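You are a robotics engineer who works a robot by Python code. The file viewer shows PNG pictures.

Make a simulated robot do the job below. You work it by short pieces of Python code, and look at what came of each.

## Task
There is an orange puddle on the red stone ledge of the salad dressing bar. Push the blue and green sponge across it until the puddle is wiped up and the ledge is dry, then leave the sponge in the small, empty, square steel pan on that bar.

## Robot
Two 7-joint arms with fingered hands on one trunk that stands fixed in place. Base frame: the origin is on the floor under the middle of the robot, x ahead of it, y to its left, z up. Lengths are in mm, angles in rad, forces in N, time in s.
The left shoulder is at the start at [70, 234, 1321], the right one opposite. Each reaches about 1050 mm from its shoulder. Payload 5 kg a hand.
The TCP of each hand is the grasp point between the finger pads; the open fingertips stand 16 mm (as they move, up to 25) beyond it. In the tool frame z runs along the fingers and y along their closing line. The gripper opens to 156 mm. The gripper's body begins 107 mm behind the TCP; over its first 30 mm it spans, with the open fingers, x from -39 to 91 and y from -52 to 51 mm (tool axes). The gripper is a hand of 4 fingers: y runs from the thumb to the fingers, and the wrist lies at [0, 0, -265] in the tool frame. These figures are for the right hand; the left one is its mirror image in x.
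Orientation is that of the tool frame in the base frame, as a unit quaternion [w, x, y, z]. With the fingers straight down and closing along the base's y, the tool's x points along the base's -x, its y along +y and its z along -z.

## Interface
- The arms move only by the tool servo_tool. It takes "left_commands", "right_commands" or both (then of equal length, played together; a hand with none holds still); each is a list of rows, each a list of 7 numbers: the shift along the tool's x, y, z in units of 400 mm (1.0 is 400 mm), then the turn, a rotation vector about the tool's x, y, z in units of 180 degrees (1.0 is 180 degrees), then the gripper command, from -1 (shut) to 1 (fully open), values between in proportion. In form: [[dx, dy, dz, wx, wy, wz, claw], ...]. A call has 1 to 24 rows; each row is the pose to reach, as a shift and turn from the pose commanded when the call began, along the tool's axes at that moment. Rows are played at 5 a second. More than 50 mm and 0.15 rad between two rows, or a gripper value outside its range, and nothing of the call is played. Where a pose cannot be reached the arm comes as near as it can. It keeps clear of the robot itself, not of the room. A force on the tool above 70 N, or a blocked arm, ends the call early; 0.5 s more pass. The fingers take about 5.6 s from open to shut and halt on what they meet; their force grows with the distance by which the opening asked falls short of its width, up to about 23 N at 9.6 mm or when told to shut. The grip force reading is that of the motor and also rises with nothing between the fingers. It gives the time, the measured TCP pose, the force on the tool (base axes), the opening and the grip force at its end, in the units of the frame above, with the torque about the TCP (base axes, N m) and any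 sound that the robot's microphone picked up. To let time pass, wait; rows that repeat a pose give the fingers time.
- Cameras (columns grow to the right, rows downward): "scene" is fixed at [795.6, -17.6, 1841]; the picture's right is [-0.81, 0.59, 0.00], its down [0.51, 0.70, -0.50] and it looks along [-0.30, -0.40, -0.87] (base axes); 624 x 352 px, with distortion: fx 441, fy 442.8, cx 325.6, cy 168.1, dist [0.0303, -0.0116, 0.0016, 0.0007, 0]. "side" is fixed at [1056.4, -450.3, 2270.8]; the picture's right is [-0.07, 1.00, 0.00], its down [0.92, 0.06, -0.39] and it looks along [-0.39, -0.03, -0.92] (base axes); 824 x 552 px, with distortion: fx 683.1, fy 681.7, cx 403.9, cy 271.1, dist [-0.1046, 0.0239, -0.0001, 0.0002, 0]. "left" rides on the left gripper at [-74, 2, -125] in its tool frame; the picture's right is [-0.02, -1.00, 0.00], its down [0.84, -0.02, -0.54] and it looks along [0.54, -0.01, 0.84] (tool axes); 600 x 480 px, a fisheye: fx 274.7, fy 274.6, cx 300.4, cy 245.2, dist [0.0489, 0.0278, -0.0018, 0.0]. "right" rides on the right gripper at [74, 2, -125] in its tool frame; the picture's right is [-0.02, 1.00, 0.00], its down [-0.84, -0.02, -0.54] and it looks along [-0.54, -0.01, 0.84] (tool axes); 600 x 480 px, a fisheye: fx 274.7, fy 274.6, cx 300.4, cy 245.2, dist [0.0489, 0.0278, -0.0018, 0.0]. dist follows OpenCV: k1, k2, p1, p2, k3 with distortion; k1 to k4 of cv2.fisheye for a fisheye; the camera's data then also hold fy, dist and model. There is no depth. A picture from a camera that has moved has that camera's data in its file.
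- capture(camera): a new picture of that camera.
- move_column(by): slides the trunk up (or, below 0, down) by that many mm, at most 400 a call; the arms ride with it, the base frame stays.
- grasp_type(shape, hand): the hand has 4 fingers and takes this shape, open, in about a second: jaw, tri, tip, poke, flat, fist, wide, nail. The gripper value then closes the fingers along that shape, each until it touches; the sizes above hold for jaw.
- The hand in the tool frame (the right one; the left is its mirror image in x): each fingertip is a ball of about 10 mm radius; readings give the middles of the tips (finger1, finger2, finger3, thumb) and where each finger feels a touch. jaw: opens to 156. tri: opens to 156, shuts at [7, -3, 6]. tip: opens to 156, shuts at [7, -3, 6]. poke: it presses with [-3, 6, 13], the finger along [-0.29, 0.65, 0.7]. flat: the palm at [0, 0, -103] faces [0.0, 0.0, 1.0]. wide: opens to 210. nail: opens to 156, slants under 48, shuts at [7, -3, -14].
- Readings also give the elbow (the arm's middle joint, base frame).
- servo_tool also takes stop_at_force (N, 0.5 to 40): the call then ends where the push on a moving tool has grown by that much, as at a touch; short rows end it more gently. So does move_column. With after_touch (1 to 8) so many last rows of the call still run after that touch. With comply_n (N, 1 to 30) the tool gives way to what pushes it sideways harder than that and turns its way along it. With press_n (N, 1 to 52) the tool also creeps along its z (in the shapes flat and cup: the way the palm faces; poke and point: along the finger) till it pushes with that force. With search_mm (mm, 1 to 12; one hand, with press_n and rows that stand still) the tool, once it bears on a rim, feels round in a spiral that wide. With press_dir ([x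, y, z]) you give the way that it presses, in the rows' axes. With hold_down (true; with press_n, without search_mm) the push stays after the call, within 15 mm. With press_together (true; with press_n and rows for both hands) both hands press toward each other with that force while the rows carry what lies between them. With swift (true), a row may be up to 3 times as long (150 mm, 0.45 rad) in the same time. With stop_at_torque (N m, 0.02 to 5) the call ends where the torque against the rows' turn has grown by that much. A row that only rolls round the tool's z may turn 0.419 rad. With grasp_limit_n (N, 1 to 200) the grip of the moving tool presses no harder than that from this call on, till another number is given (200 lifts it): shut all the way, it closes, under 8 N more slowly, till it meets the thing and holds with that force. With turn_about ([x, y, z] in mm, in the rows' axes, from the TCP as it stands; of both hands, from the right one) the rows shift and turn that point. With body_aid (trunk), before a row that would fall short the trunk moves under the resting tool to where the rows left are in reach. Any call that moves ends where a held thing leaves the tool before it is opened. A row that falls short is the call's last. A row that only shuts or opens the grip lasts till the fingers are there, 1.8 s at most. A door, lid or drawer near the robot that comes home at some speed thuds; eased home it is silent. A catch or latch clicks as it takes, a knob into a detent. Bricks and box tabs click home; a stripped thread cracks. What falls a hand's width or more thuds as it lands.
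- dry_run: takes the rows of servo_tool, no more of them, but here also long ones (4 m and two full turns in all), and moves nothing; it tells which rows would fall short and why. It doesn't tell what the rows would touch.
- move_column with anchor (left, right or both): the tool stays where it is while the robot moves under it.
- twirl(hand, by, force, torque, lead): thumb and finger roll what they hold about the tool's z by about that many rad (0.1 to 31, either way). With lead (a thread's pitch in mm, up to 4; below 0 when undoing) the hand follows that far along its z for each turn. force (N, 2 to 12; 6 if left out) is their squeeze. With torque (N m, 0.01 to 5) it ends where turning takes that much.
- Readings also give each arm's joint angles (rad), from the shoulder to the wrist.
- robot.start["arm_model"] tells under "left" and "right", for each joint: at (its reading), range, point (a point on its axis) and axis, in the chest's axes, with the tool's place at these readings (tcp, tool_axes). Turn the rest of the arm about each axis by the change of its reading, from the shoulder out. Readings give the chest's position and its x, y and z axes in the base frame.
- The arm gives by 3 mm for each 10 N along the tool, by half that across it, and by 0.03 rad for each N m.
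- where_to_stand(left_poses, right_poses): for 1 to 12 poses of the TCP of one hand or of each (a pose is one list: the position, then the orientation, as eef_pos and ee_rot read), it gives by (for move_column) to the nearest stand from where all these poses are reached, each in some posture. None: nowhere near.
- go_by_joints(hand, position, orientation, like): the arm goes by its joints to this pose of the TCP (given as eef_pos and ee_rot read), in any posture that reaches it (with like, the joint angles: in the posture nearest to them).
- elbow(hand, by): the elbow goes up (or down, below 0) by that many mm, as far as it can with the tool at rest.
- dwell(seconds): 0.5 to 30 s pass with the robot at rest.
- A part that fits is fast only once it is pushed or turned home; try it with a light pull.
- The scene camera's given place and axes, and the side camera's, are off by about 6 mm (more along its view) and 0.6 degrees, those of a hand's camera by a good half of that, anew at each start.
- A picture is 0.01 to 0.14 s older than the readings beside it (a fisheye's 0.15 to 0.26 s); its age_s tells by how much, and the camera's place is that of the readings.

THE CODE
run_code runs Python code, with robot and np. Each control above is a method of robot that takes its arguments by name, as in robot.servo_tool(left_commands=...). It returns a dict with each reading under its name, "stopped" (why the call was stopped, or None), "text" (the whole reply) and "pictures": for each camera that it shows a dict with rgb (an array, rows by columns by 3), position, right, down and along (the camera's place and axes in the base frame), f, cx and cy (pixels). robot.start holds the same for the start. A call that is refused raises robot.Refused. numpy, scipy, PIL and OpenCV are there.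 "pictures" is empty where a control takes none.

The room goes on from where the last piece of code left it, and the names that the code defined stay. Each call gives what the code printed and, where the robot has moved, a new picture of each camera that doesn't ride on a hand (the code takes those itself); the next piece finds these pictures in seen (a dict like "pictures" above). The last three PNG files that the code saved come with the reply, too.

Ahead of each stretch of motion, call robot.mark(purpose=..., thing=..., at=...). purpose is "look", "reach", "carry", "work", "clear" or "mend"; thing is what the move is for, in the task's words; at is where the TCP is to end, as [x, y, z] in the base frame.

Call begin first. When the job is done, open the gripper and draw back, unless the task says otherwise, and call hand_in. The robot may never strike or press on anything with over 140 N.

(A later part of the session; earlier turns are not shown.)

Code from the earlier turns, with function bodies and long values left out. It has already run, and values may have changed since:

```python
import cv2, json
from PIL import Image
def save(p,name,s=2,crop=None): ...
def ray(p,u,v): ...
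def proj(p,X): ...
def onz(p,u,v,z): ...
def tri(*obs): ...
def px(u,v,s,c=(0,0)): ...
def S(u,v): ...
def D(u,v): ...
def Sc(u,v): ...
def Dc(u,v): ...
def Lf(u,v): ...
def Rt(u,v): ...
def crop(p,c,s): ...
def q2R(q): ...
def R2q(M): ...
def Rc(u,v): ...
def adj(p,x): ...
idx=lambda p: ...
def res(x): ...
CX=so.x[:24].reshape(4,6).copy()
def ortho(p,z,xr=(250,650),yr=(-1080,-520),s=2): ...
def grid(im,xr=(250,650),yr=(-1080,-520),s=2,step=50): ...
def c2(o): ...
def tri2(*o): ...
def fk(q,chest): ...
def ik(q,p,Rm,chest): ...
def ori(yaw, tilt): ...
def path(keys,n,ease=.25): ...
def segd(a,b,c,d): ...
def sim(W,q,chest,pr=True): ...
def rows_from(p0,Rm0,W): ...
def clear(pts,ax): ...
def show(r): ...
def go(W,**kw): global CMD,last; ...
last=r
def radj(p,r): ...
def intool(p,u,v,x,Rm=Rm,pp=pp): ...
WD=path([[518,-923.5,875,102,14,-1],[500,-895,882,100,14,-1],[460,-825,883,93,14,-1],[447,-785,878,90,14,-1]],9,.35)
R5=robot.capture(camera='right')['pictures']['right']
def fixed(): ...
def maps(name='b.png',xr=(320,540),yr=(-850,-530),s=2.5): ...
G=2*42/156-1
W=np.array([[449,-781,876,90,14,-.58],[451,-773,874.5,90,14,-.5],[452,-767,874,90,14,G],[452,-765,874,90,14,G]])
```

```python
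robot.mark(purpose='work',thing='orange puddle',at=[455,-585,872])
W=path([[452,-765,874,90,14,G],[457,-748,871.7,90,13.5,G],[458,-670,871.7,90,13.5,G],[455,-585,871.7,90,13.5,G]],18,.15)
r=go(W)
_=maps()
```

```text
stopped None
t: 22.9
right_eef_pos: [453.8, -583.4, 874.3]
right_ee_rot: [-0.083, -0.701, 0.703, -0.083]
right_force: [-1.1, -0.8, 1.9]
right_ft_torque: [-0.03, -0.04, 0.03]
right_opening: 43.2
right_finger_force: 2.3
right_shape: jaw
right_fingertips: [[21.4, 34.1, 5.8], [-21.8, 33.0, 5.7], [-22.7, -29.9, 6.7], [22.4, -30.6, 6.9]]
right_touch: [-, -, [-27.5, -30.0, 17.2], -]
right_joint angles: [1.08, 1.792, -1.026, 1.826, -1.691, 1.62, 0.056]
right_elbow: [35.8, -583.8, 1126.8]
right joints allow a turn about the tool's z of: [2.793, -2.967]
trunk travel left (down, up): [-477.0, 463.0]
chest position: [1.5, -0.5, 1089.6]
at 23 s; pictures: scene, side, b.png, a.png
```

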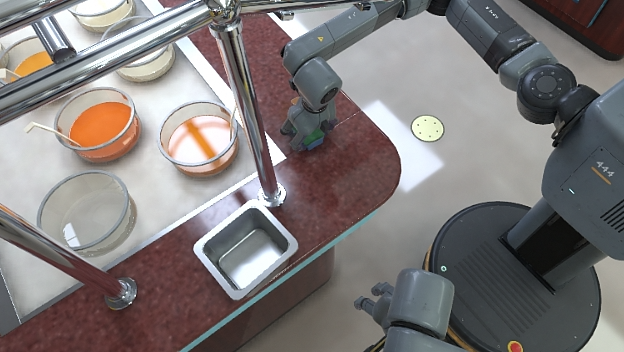

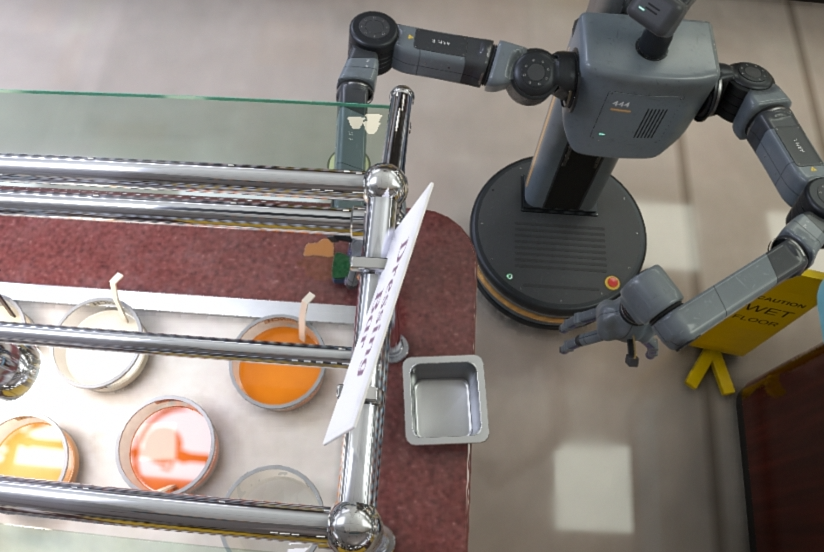

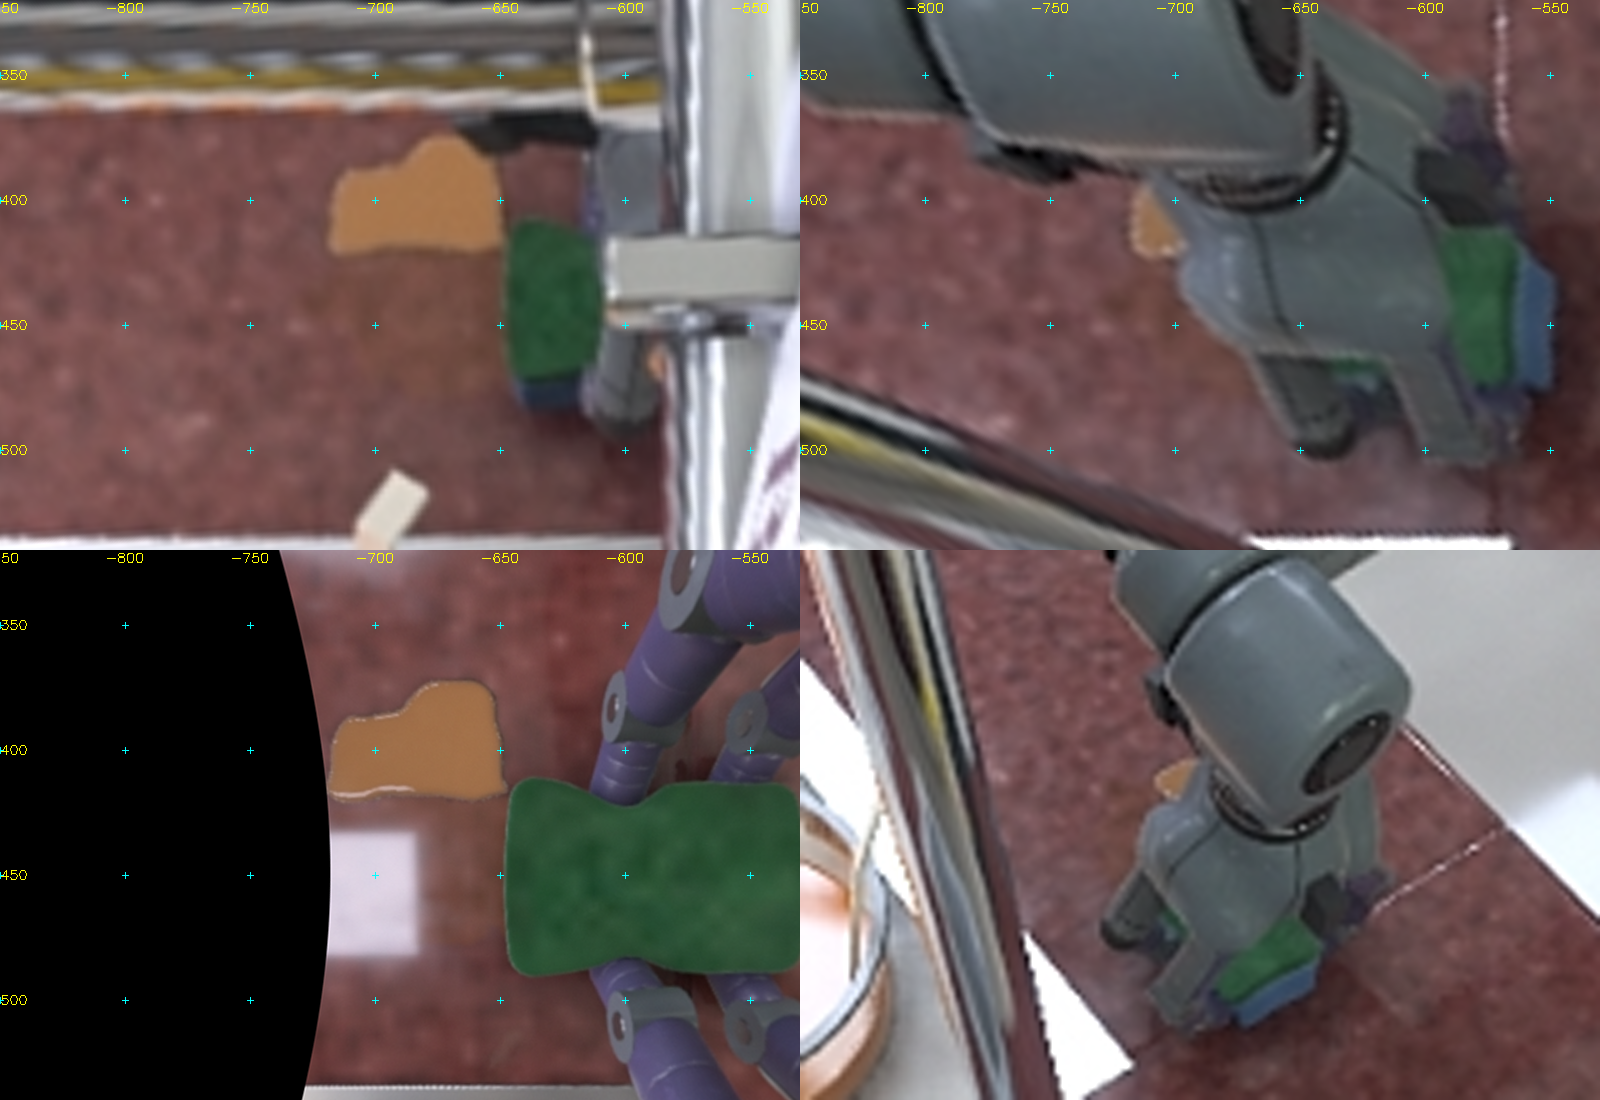

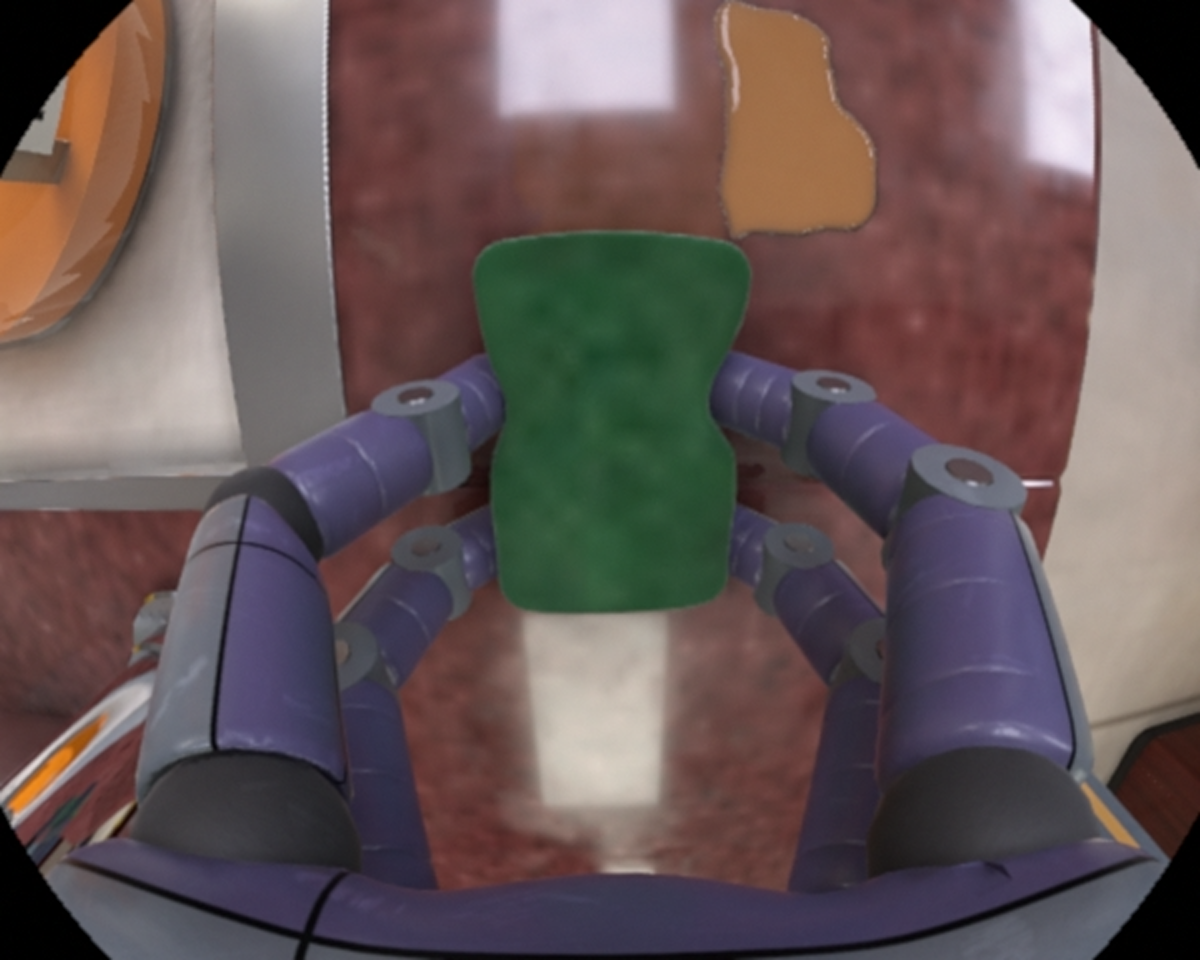

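```python
robot.mark(purpose='work',thing='orange puddle',at=[400,-775,872])
W=path([[455,-585,871.7,90,13.5,G],[420,-577,872,90,13,G],[399,-600,872,90,13,G],[397,-680,872,90,13,G],[402,-775,872,90,13,G]],24,.12)
r=go(W)
_=maps()
```

```text
stopped None
t: 28.2
right_eef_pos: [399.8, -773.5, 873.1]
right_ee_rot: [-0.079, -0.702, 0.704, -0.078]
right_force: [0.3, 0.8, 2.7]
right_ft_torque: [0.06, 0.0, -0.01]
right_opening: 43.2
right_finger_force: 2.4
right_shape: jaw
right_fingertips: [[21.4, 34.1, 5.8], [-21.8, 33.0, 5.7], [-22.8, -31.5, 6.0], [22.4, -30.6, 6.9]]
right_touch: [-, [-28.2, 32.7, 17.4], [-28.1, -30.2, 17.2], -]
right_joint angles: [1.084, 1.902, -1.134, 1.452, -1.62, 1.473, -0.403]
right_elbow: [1.8, -574.1, 1145.3]
right joints allow a turn about the tool's z of: [3.316, -2.443]
trunk travel left (down, up): [-477.0, 463.0]
chest position: [0.6, -0.5, 1090.9]
at 28 s; pictures: scene, side, b.png, a.png
```

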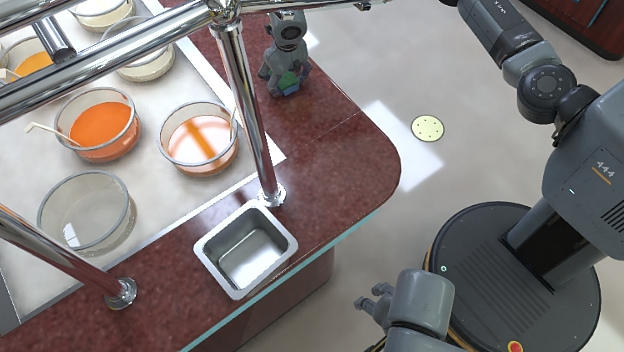

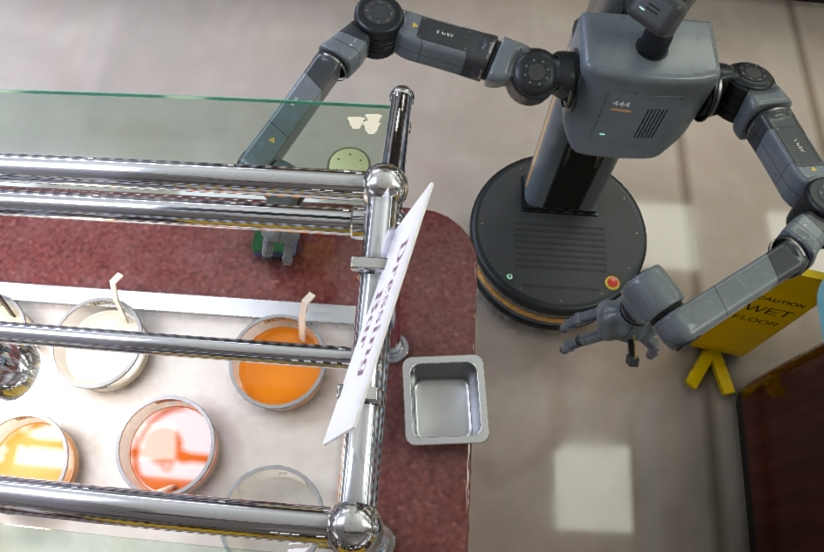

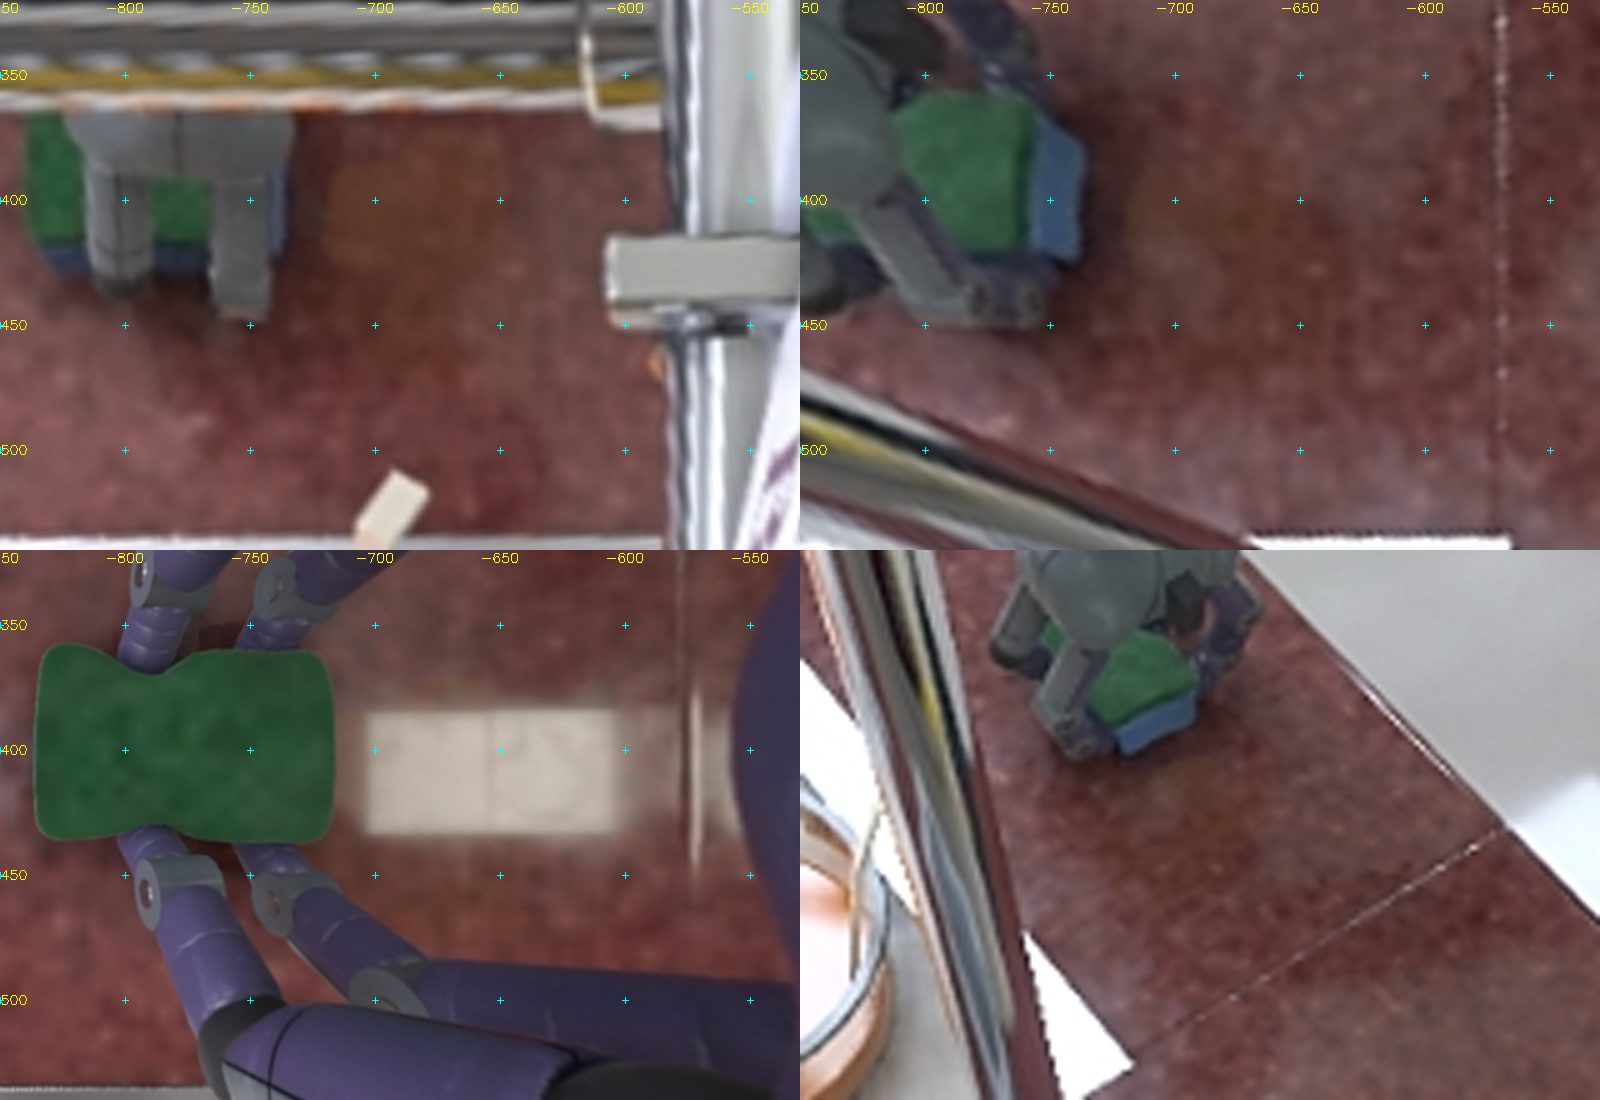

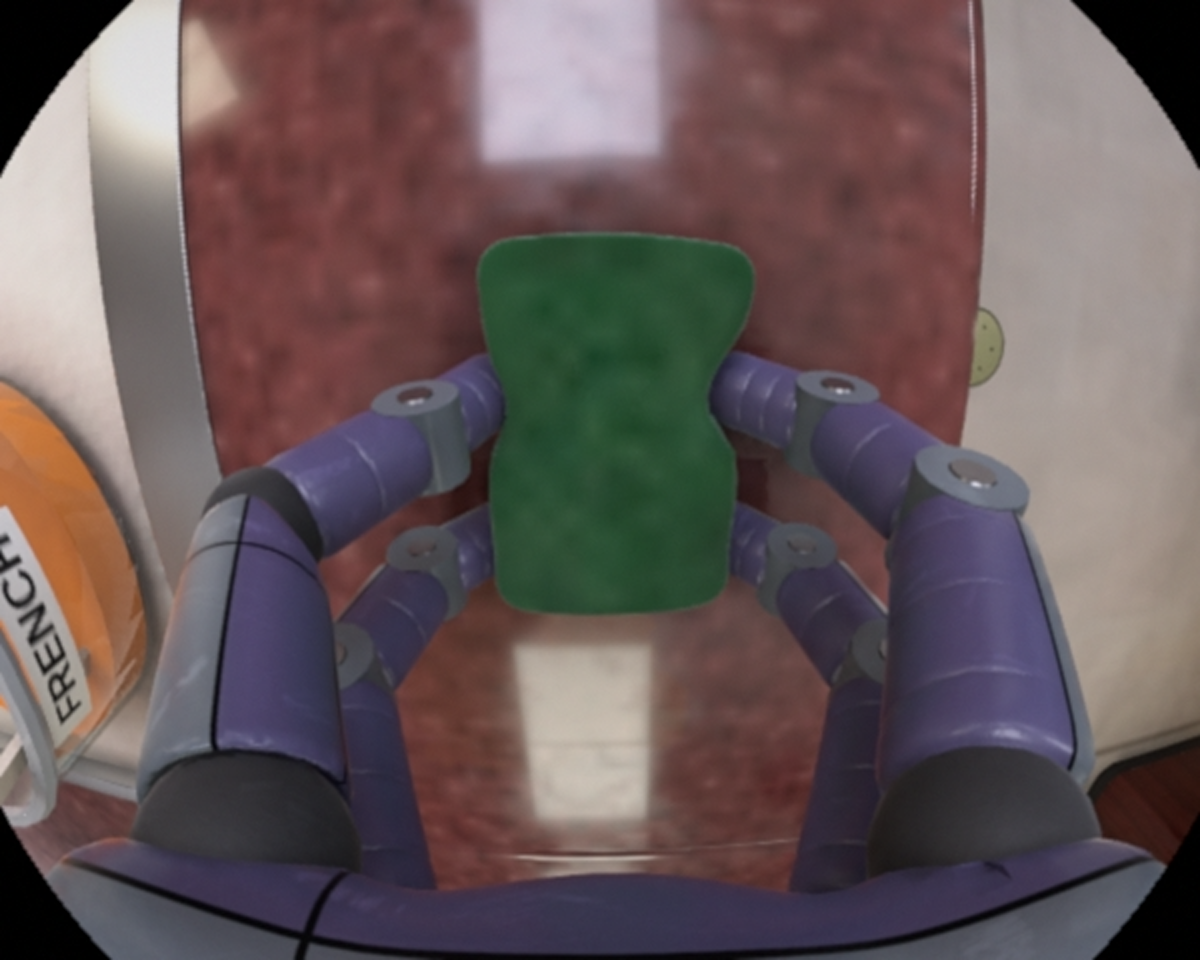

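```python
def film(n=4,xr=(300,540),yr=(-880,-500),s=2):
    out=[]
    for cam,cx in(('side',CX[1]),('scene',CX[0])):
        ps=[robot.capture(camera=cam)['pictures'][cam] for i in range(n)]
        p=adj(ps[0],cx);p['rgb']=np.mean([k['rgb'] for k in ps],0).astype(np.float32)
        o=ortho(p,850,xr,yr,s);d=cv2.GaussianBlur(o[...,1]-o[...,2],(0,0),3)
        f=lambda x0,x1,y0,y1:round(float(d[(x0-xr[0])*s:(x1-xr[0])*s,(y0-yr[0])*s:(y1-yr[0])*s].mean()),2)
        print(cam,'near',f(388,412,-700,-660),'far',f(430,465,-695,-655),'ref',f(485,505,-670,-620),f(390,410,-635,-615))
        out.append(grid(cv2.applyColorMap(np.clip((d+5)*12,0,255).astype(np.uint8),cv2.COLORMAP_VIRIDIS)[...,::-1],xr,yr,s))
    return np.hstack(out)
f1=film()
robot.mark(purpose='work',thing='orange puddle',at=[427,-595,872])
W=path([[402,-775,872,90,13,G],[440,-765,872,90,13,G],[456,-730,872,90,13,G],[457,-660,872,90,13,G],[452,-615,872,90,13,G],[427,-597,872,90,13,G]],19,.12)
r=go(W)
if not r['stopped']:
    robot.mark(purpose='work',thing='orange puddle',at=[420,-770,872])
    W=path([[427,-597,872,90,13,G],[402,-612,872,90,13,G],[396,-660,872,90,13,G],[398,-740,872,90,13,G],[420,-772,872,90,13,G]],18,.12)
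    r=go(W)
_=maps()
f2=film();Image.fromarray(np.vstack([f1,f2])).save('c.png')
```

```text
side near 12.8 far 8.65 ref 1.58 2.76
scene near 8.79 far 5.75 ref -3.36 0.77
stopped None
t: 32.5
right_eef_pos: [427.8, -596.7, 872.8]
right_ee_rot: [-0.078, -0.702, 0.703, -0.08]
right_force: [2.1, 0.0, 2.3]
right_ft_torque: [-0.01, -0.06, 0.02]
right_opening: 42.8
right_finger_force: 1.9
right_shape: jaw
right_fingertips: [[22.3, 33.3, 5.8], [-21.8, 33.0, 5.7], [-22.8, -31.5, 6.0], [22.4, -30.6, 6.9]]
right_touch: [-, [-28.6, 32.4, 17.1], [-27.8, -30.0, 16.9], -]
right_joint angles: [1.089, 1.89, -1.072, 1.868, -1.646, 1.566, 0.014]
right_elbow: [4.7, -577.1, 1141.9]
right joints allow a turn about the tool's z of: [2.967, -2.967]
trunk travel left (down, up): [-477.0, 463.0]
chest position: [0.0, 0.0, 1091.7]
stopped None
t: 36.5
right_eef_pos: [417.1, -771.2, 873.4]
right_ee_rot: [-0.078, -0.702, 0.703, -0.078]
right_force: [-1.9, 1.8, 4.2]
right_ft_torque: [0.08, 0.07, -0.05]
right_opening: 42.7
right_finger_force: 2.4
right_shape: jaw
right_fingertips: [[22.3, 33.3, 5.8], [-21.8, 33.0, 5.7], [-21.7, -29.5, 6.1], [22.4, -30.6, 6.9]]
right_touch: [-, [-27.9, 32.1, 17.4], [-28.5, -29.5, 16.0], -]
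right_joint angles: [1.086, 1.852, -1.112, 1.421, -1.646, 1.496, -0.393]
right_elbow: [16.9, -580.9, 1136.3]
right joints allow a turn about the tool's z of: [3.316, -2.618]
trunk travel left (down, up): [-477.0, 463.0]
chest position: [-0.5, 0.5, 1091.7]
side near 5.5 far 4.4 ref 1.66 2.53
scene near 2.21 far 2.17 ref -2.61 0.38
at 37 s; pictures: scene, side, b.png, a.png, c.png
```

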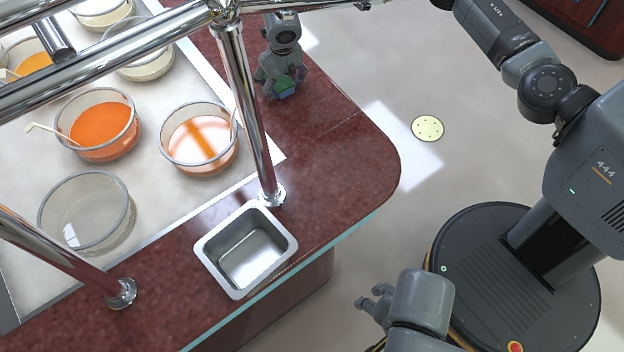

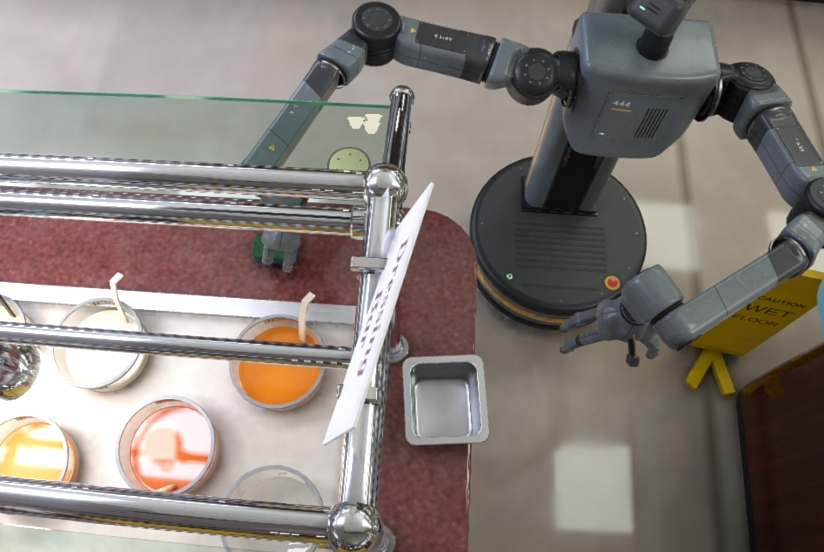

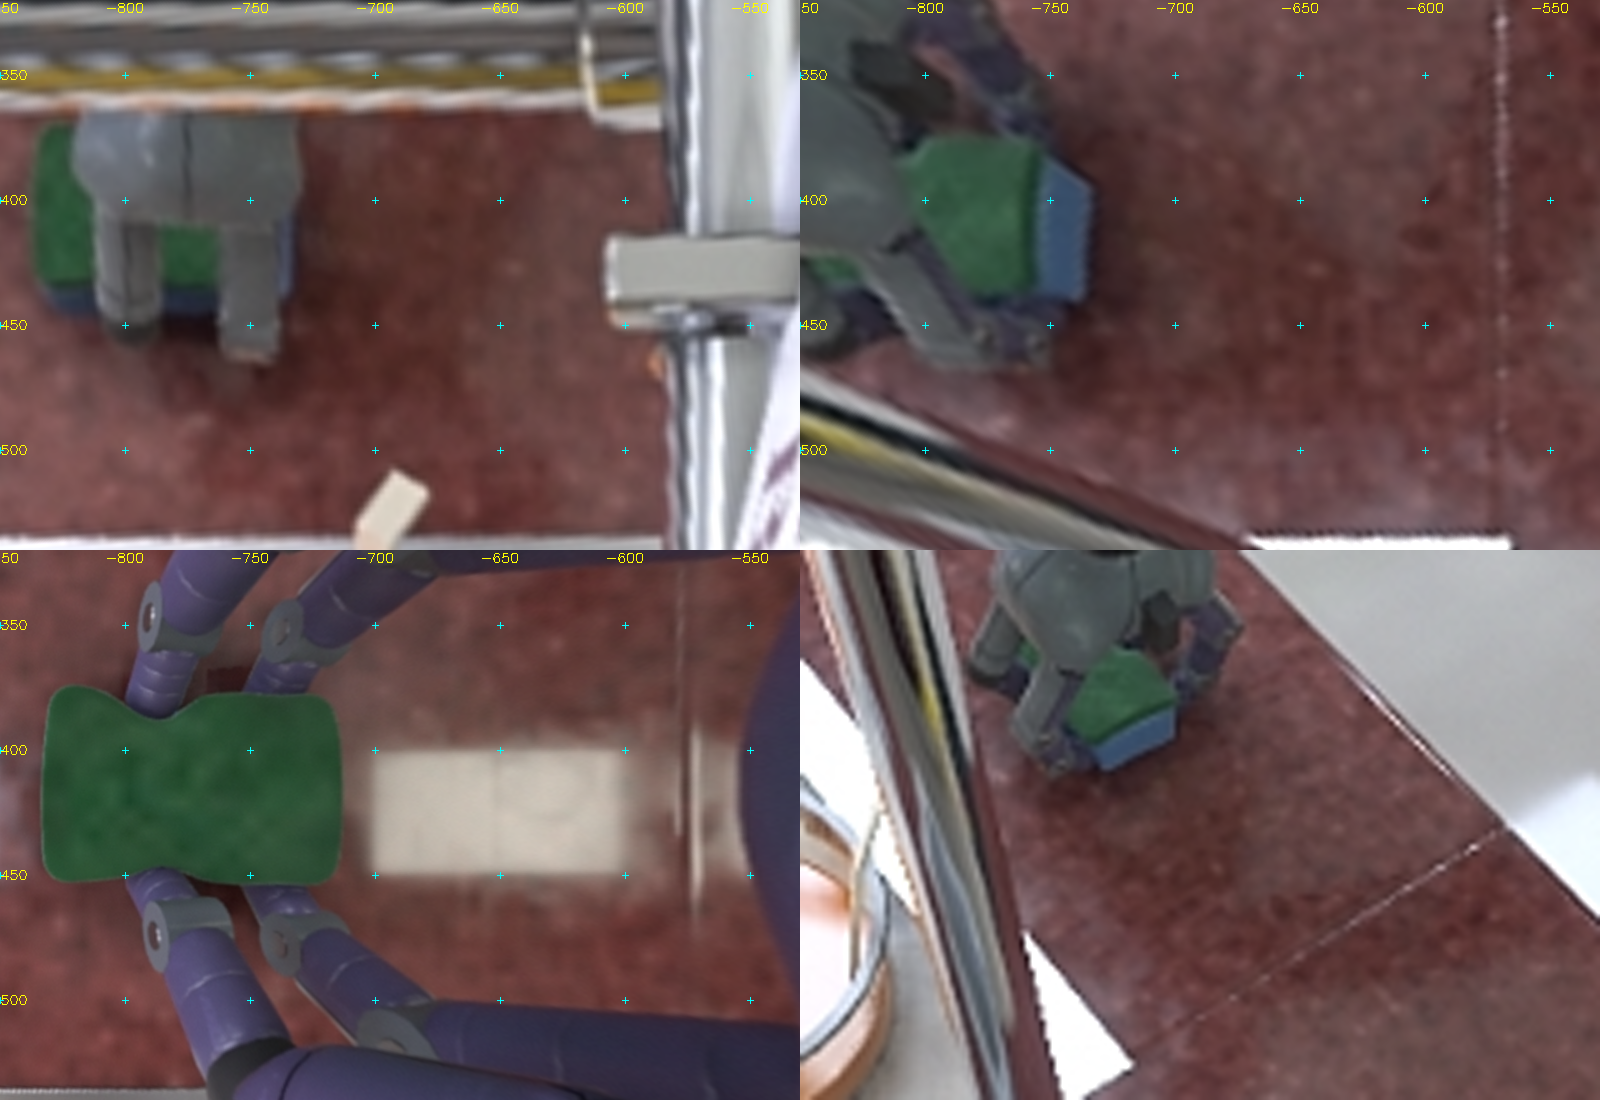

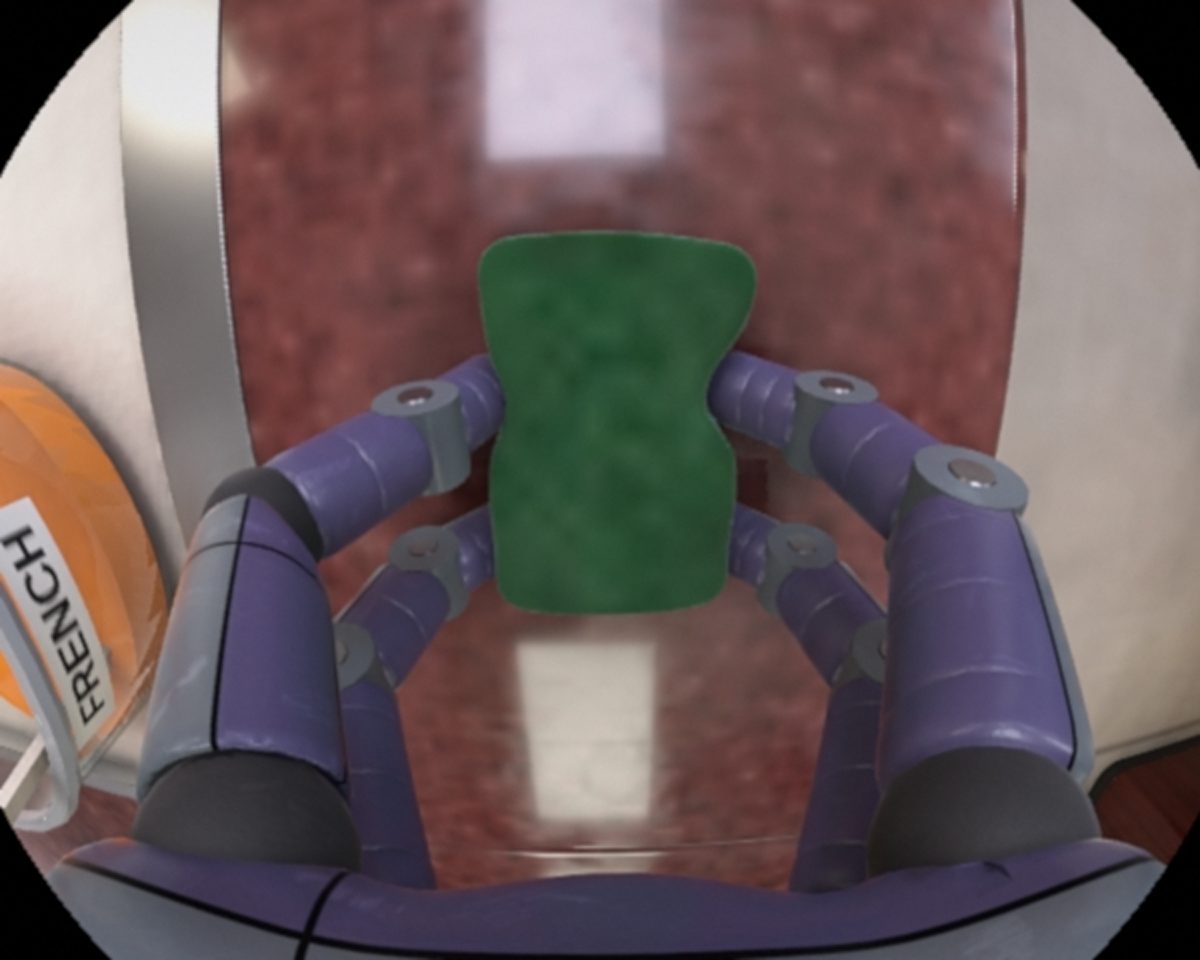

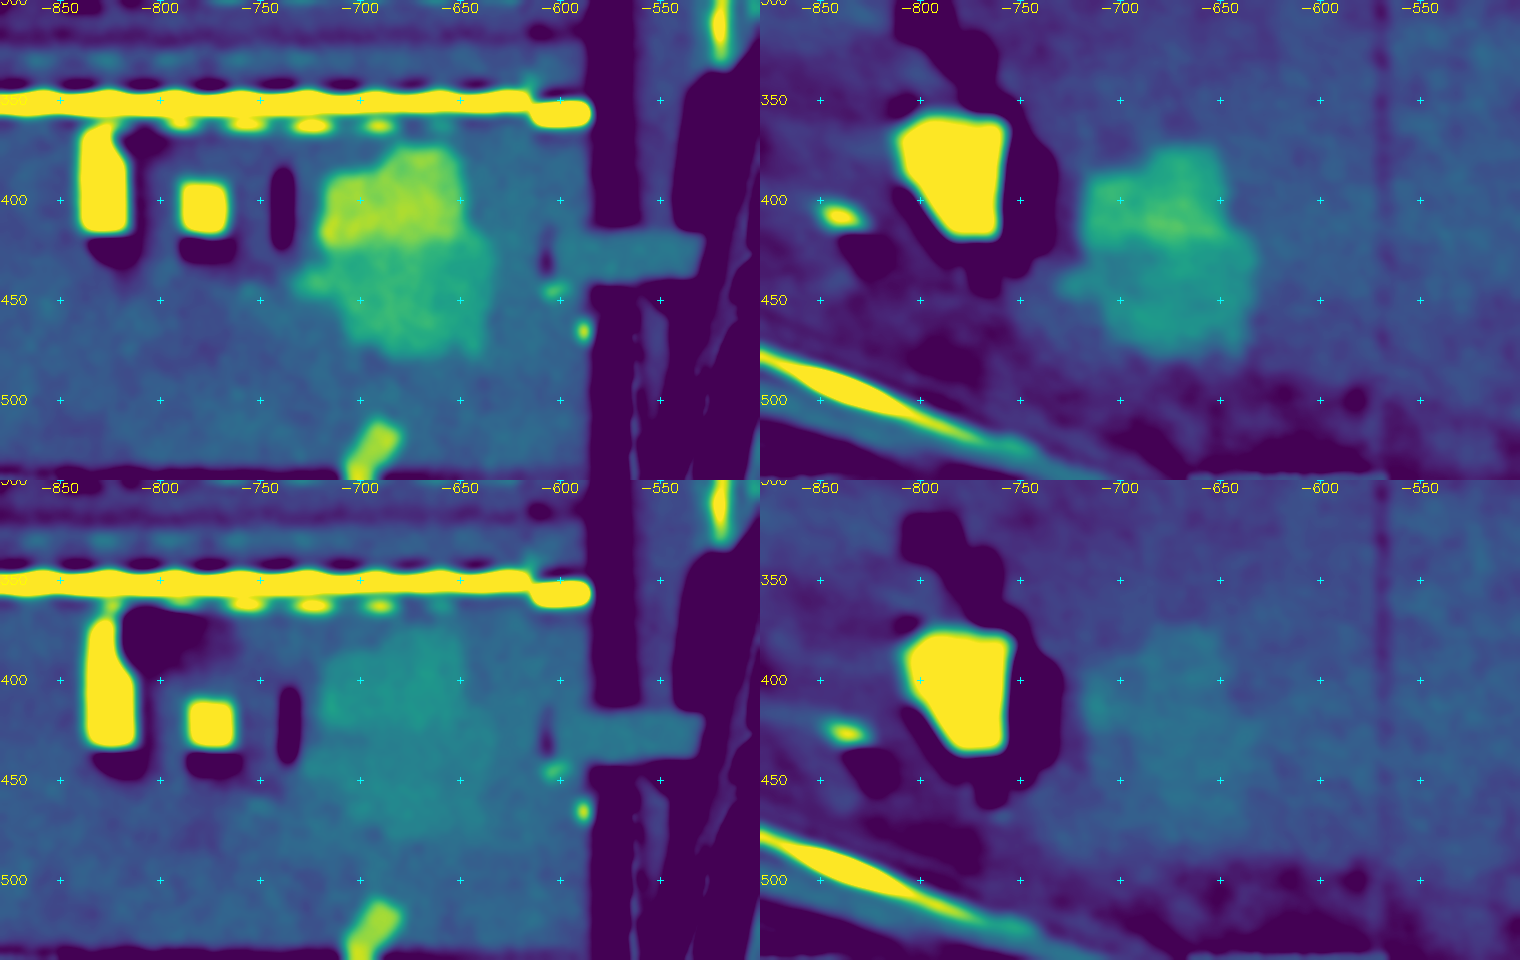

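```python
robot.mark(purpose='work',thing='orange puddle',at=[440,-560,873])
Z=872.2
W=path([[420,-772,872,90,13,G],[452,-740,Z,90,13,G],[464,-700,Z,90,13,G],[428,-686,Z,90,13,G],[390,-676,Z,90,13,G],[428,-668,Z,90,13,G],[466,-660,Z,90,13,G]],20,.1)
r=go(W)
if not r['stopped']:
    W=path([[466,-660,Z,90,13,G],[428,-655,Z,90,13,G],[393,-645,Z,90,13,G],[405,-605,Z,90,13,G],[440,-560,873,90,13,G]],14,.12)
    r=go(W)
_=maps()
f3=film();Image.fromarray(np.vstack([f2,f3])).save('c.png')
```

```text
stopped None
t: 40.9
right_eef_pos: [463.6, -658.3, 874.0]
right_ee_rot: [-0.08, -0.702, 0.703, -0.08]
right_force: [-0.5, -0.5, 2.0]
right_ft_torque: [-0.06, 0.05, -0.01]
right_opening: 42.7
right_finger_force: 2.1
right_shape: jaw
right_fingertips: [[22.3, 33.3, 5.8], [-21.8, 33.0, 5.7], [-21.7, -29.5, 6.1], [22.4, -30.6, 6.9]]
right_joint angles: [1.063, 1.772, -1.025, 1.623, -1.695, 1.587, -0.124]
right_elbow: [38.7, -584.0, 1126.3]
right joints allow a turn about the tool's z of: [3.142, -2.793]
trunk travel left (down, up): [-477.0, 463.0]
chest position: [0.1, 0.4, 1089.6]
stopped None
t: 44.0
right_eef_pos: [438.9, -560.0, 873.1]
right_ee_rot: [-0.08, -0.702, 0.703, -0.08]
right_force: [0.2, 0.2, 1.9]
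right_ft_torque: [-0.06, 0.02, 0.02]
right_opening: 42.7
right_finger_force: 1.9
right_shape: jaw
right_fingertips: [[22.3, 33.3, 5.8], [-21.8, 33.0, 5.7], [-21.8, -30.7, 6.6], [22.4, -30.6, 6.9]]
right_joint angles: [1.065, 1.833, -1.021, 1.908, -1.658, 1.609, 0.106]
right_elbow: [22.9, -582.9, 1139.1]
right joints allow a turn about the tool's z of: [2.793, -2.967]
trunk travel left (down, up): [-477.0, 463.0]
chest position: [-0.0, 0.4, 1090.0]
side near 2.04 far 2.22 ref 1.19 6.73
scene near -4.08 far -1.16 ref -3.63 -3.51
at 44 s; pictures: scene, side, b.png, a.png, c.png
```

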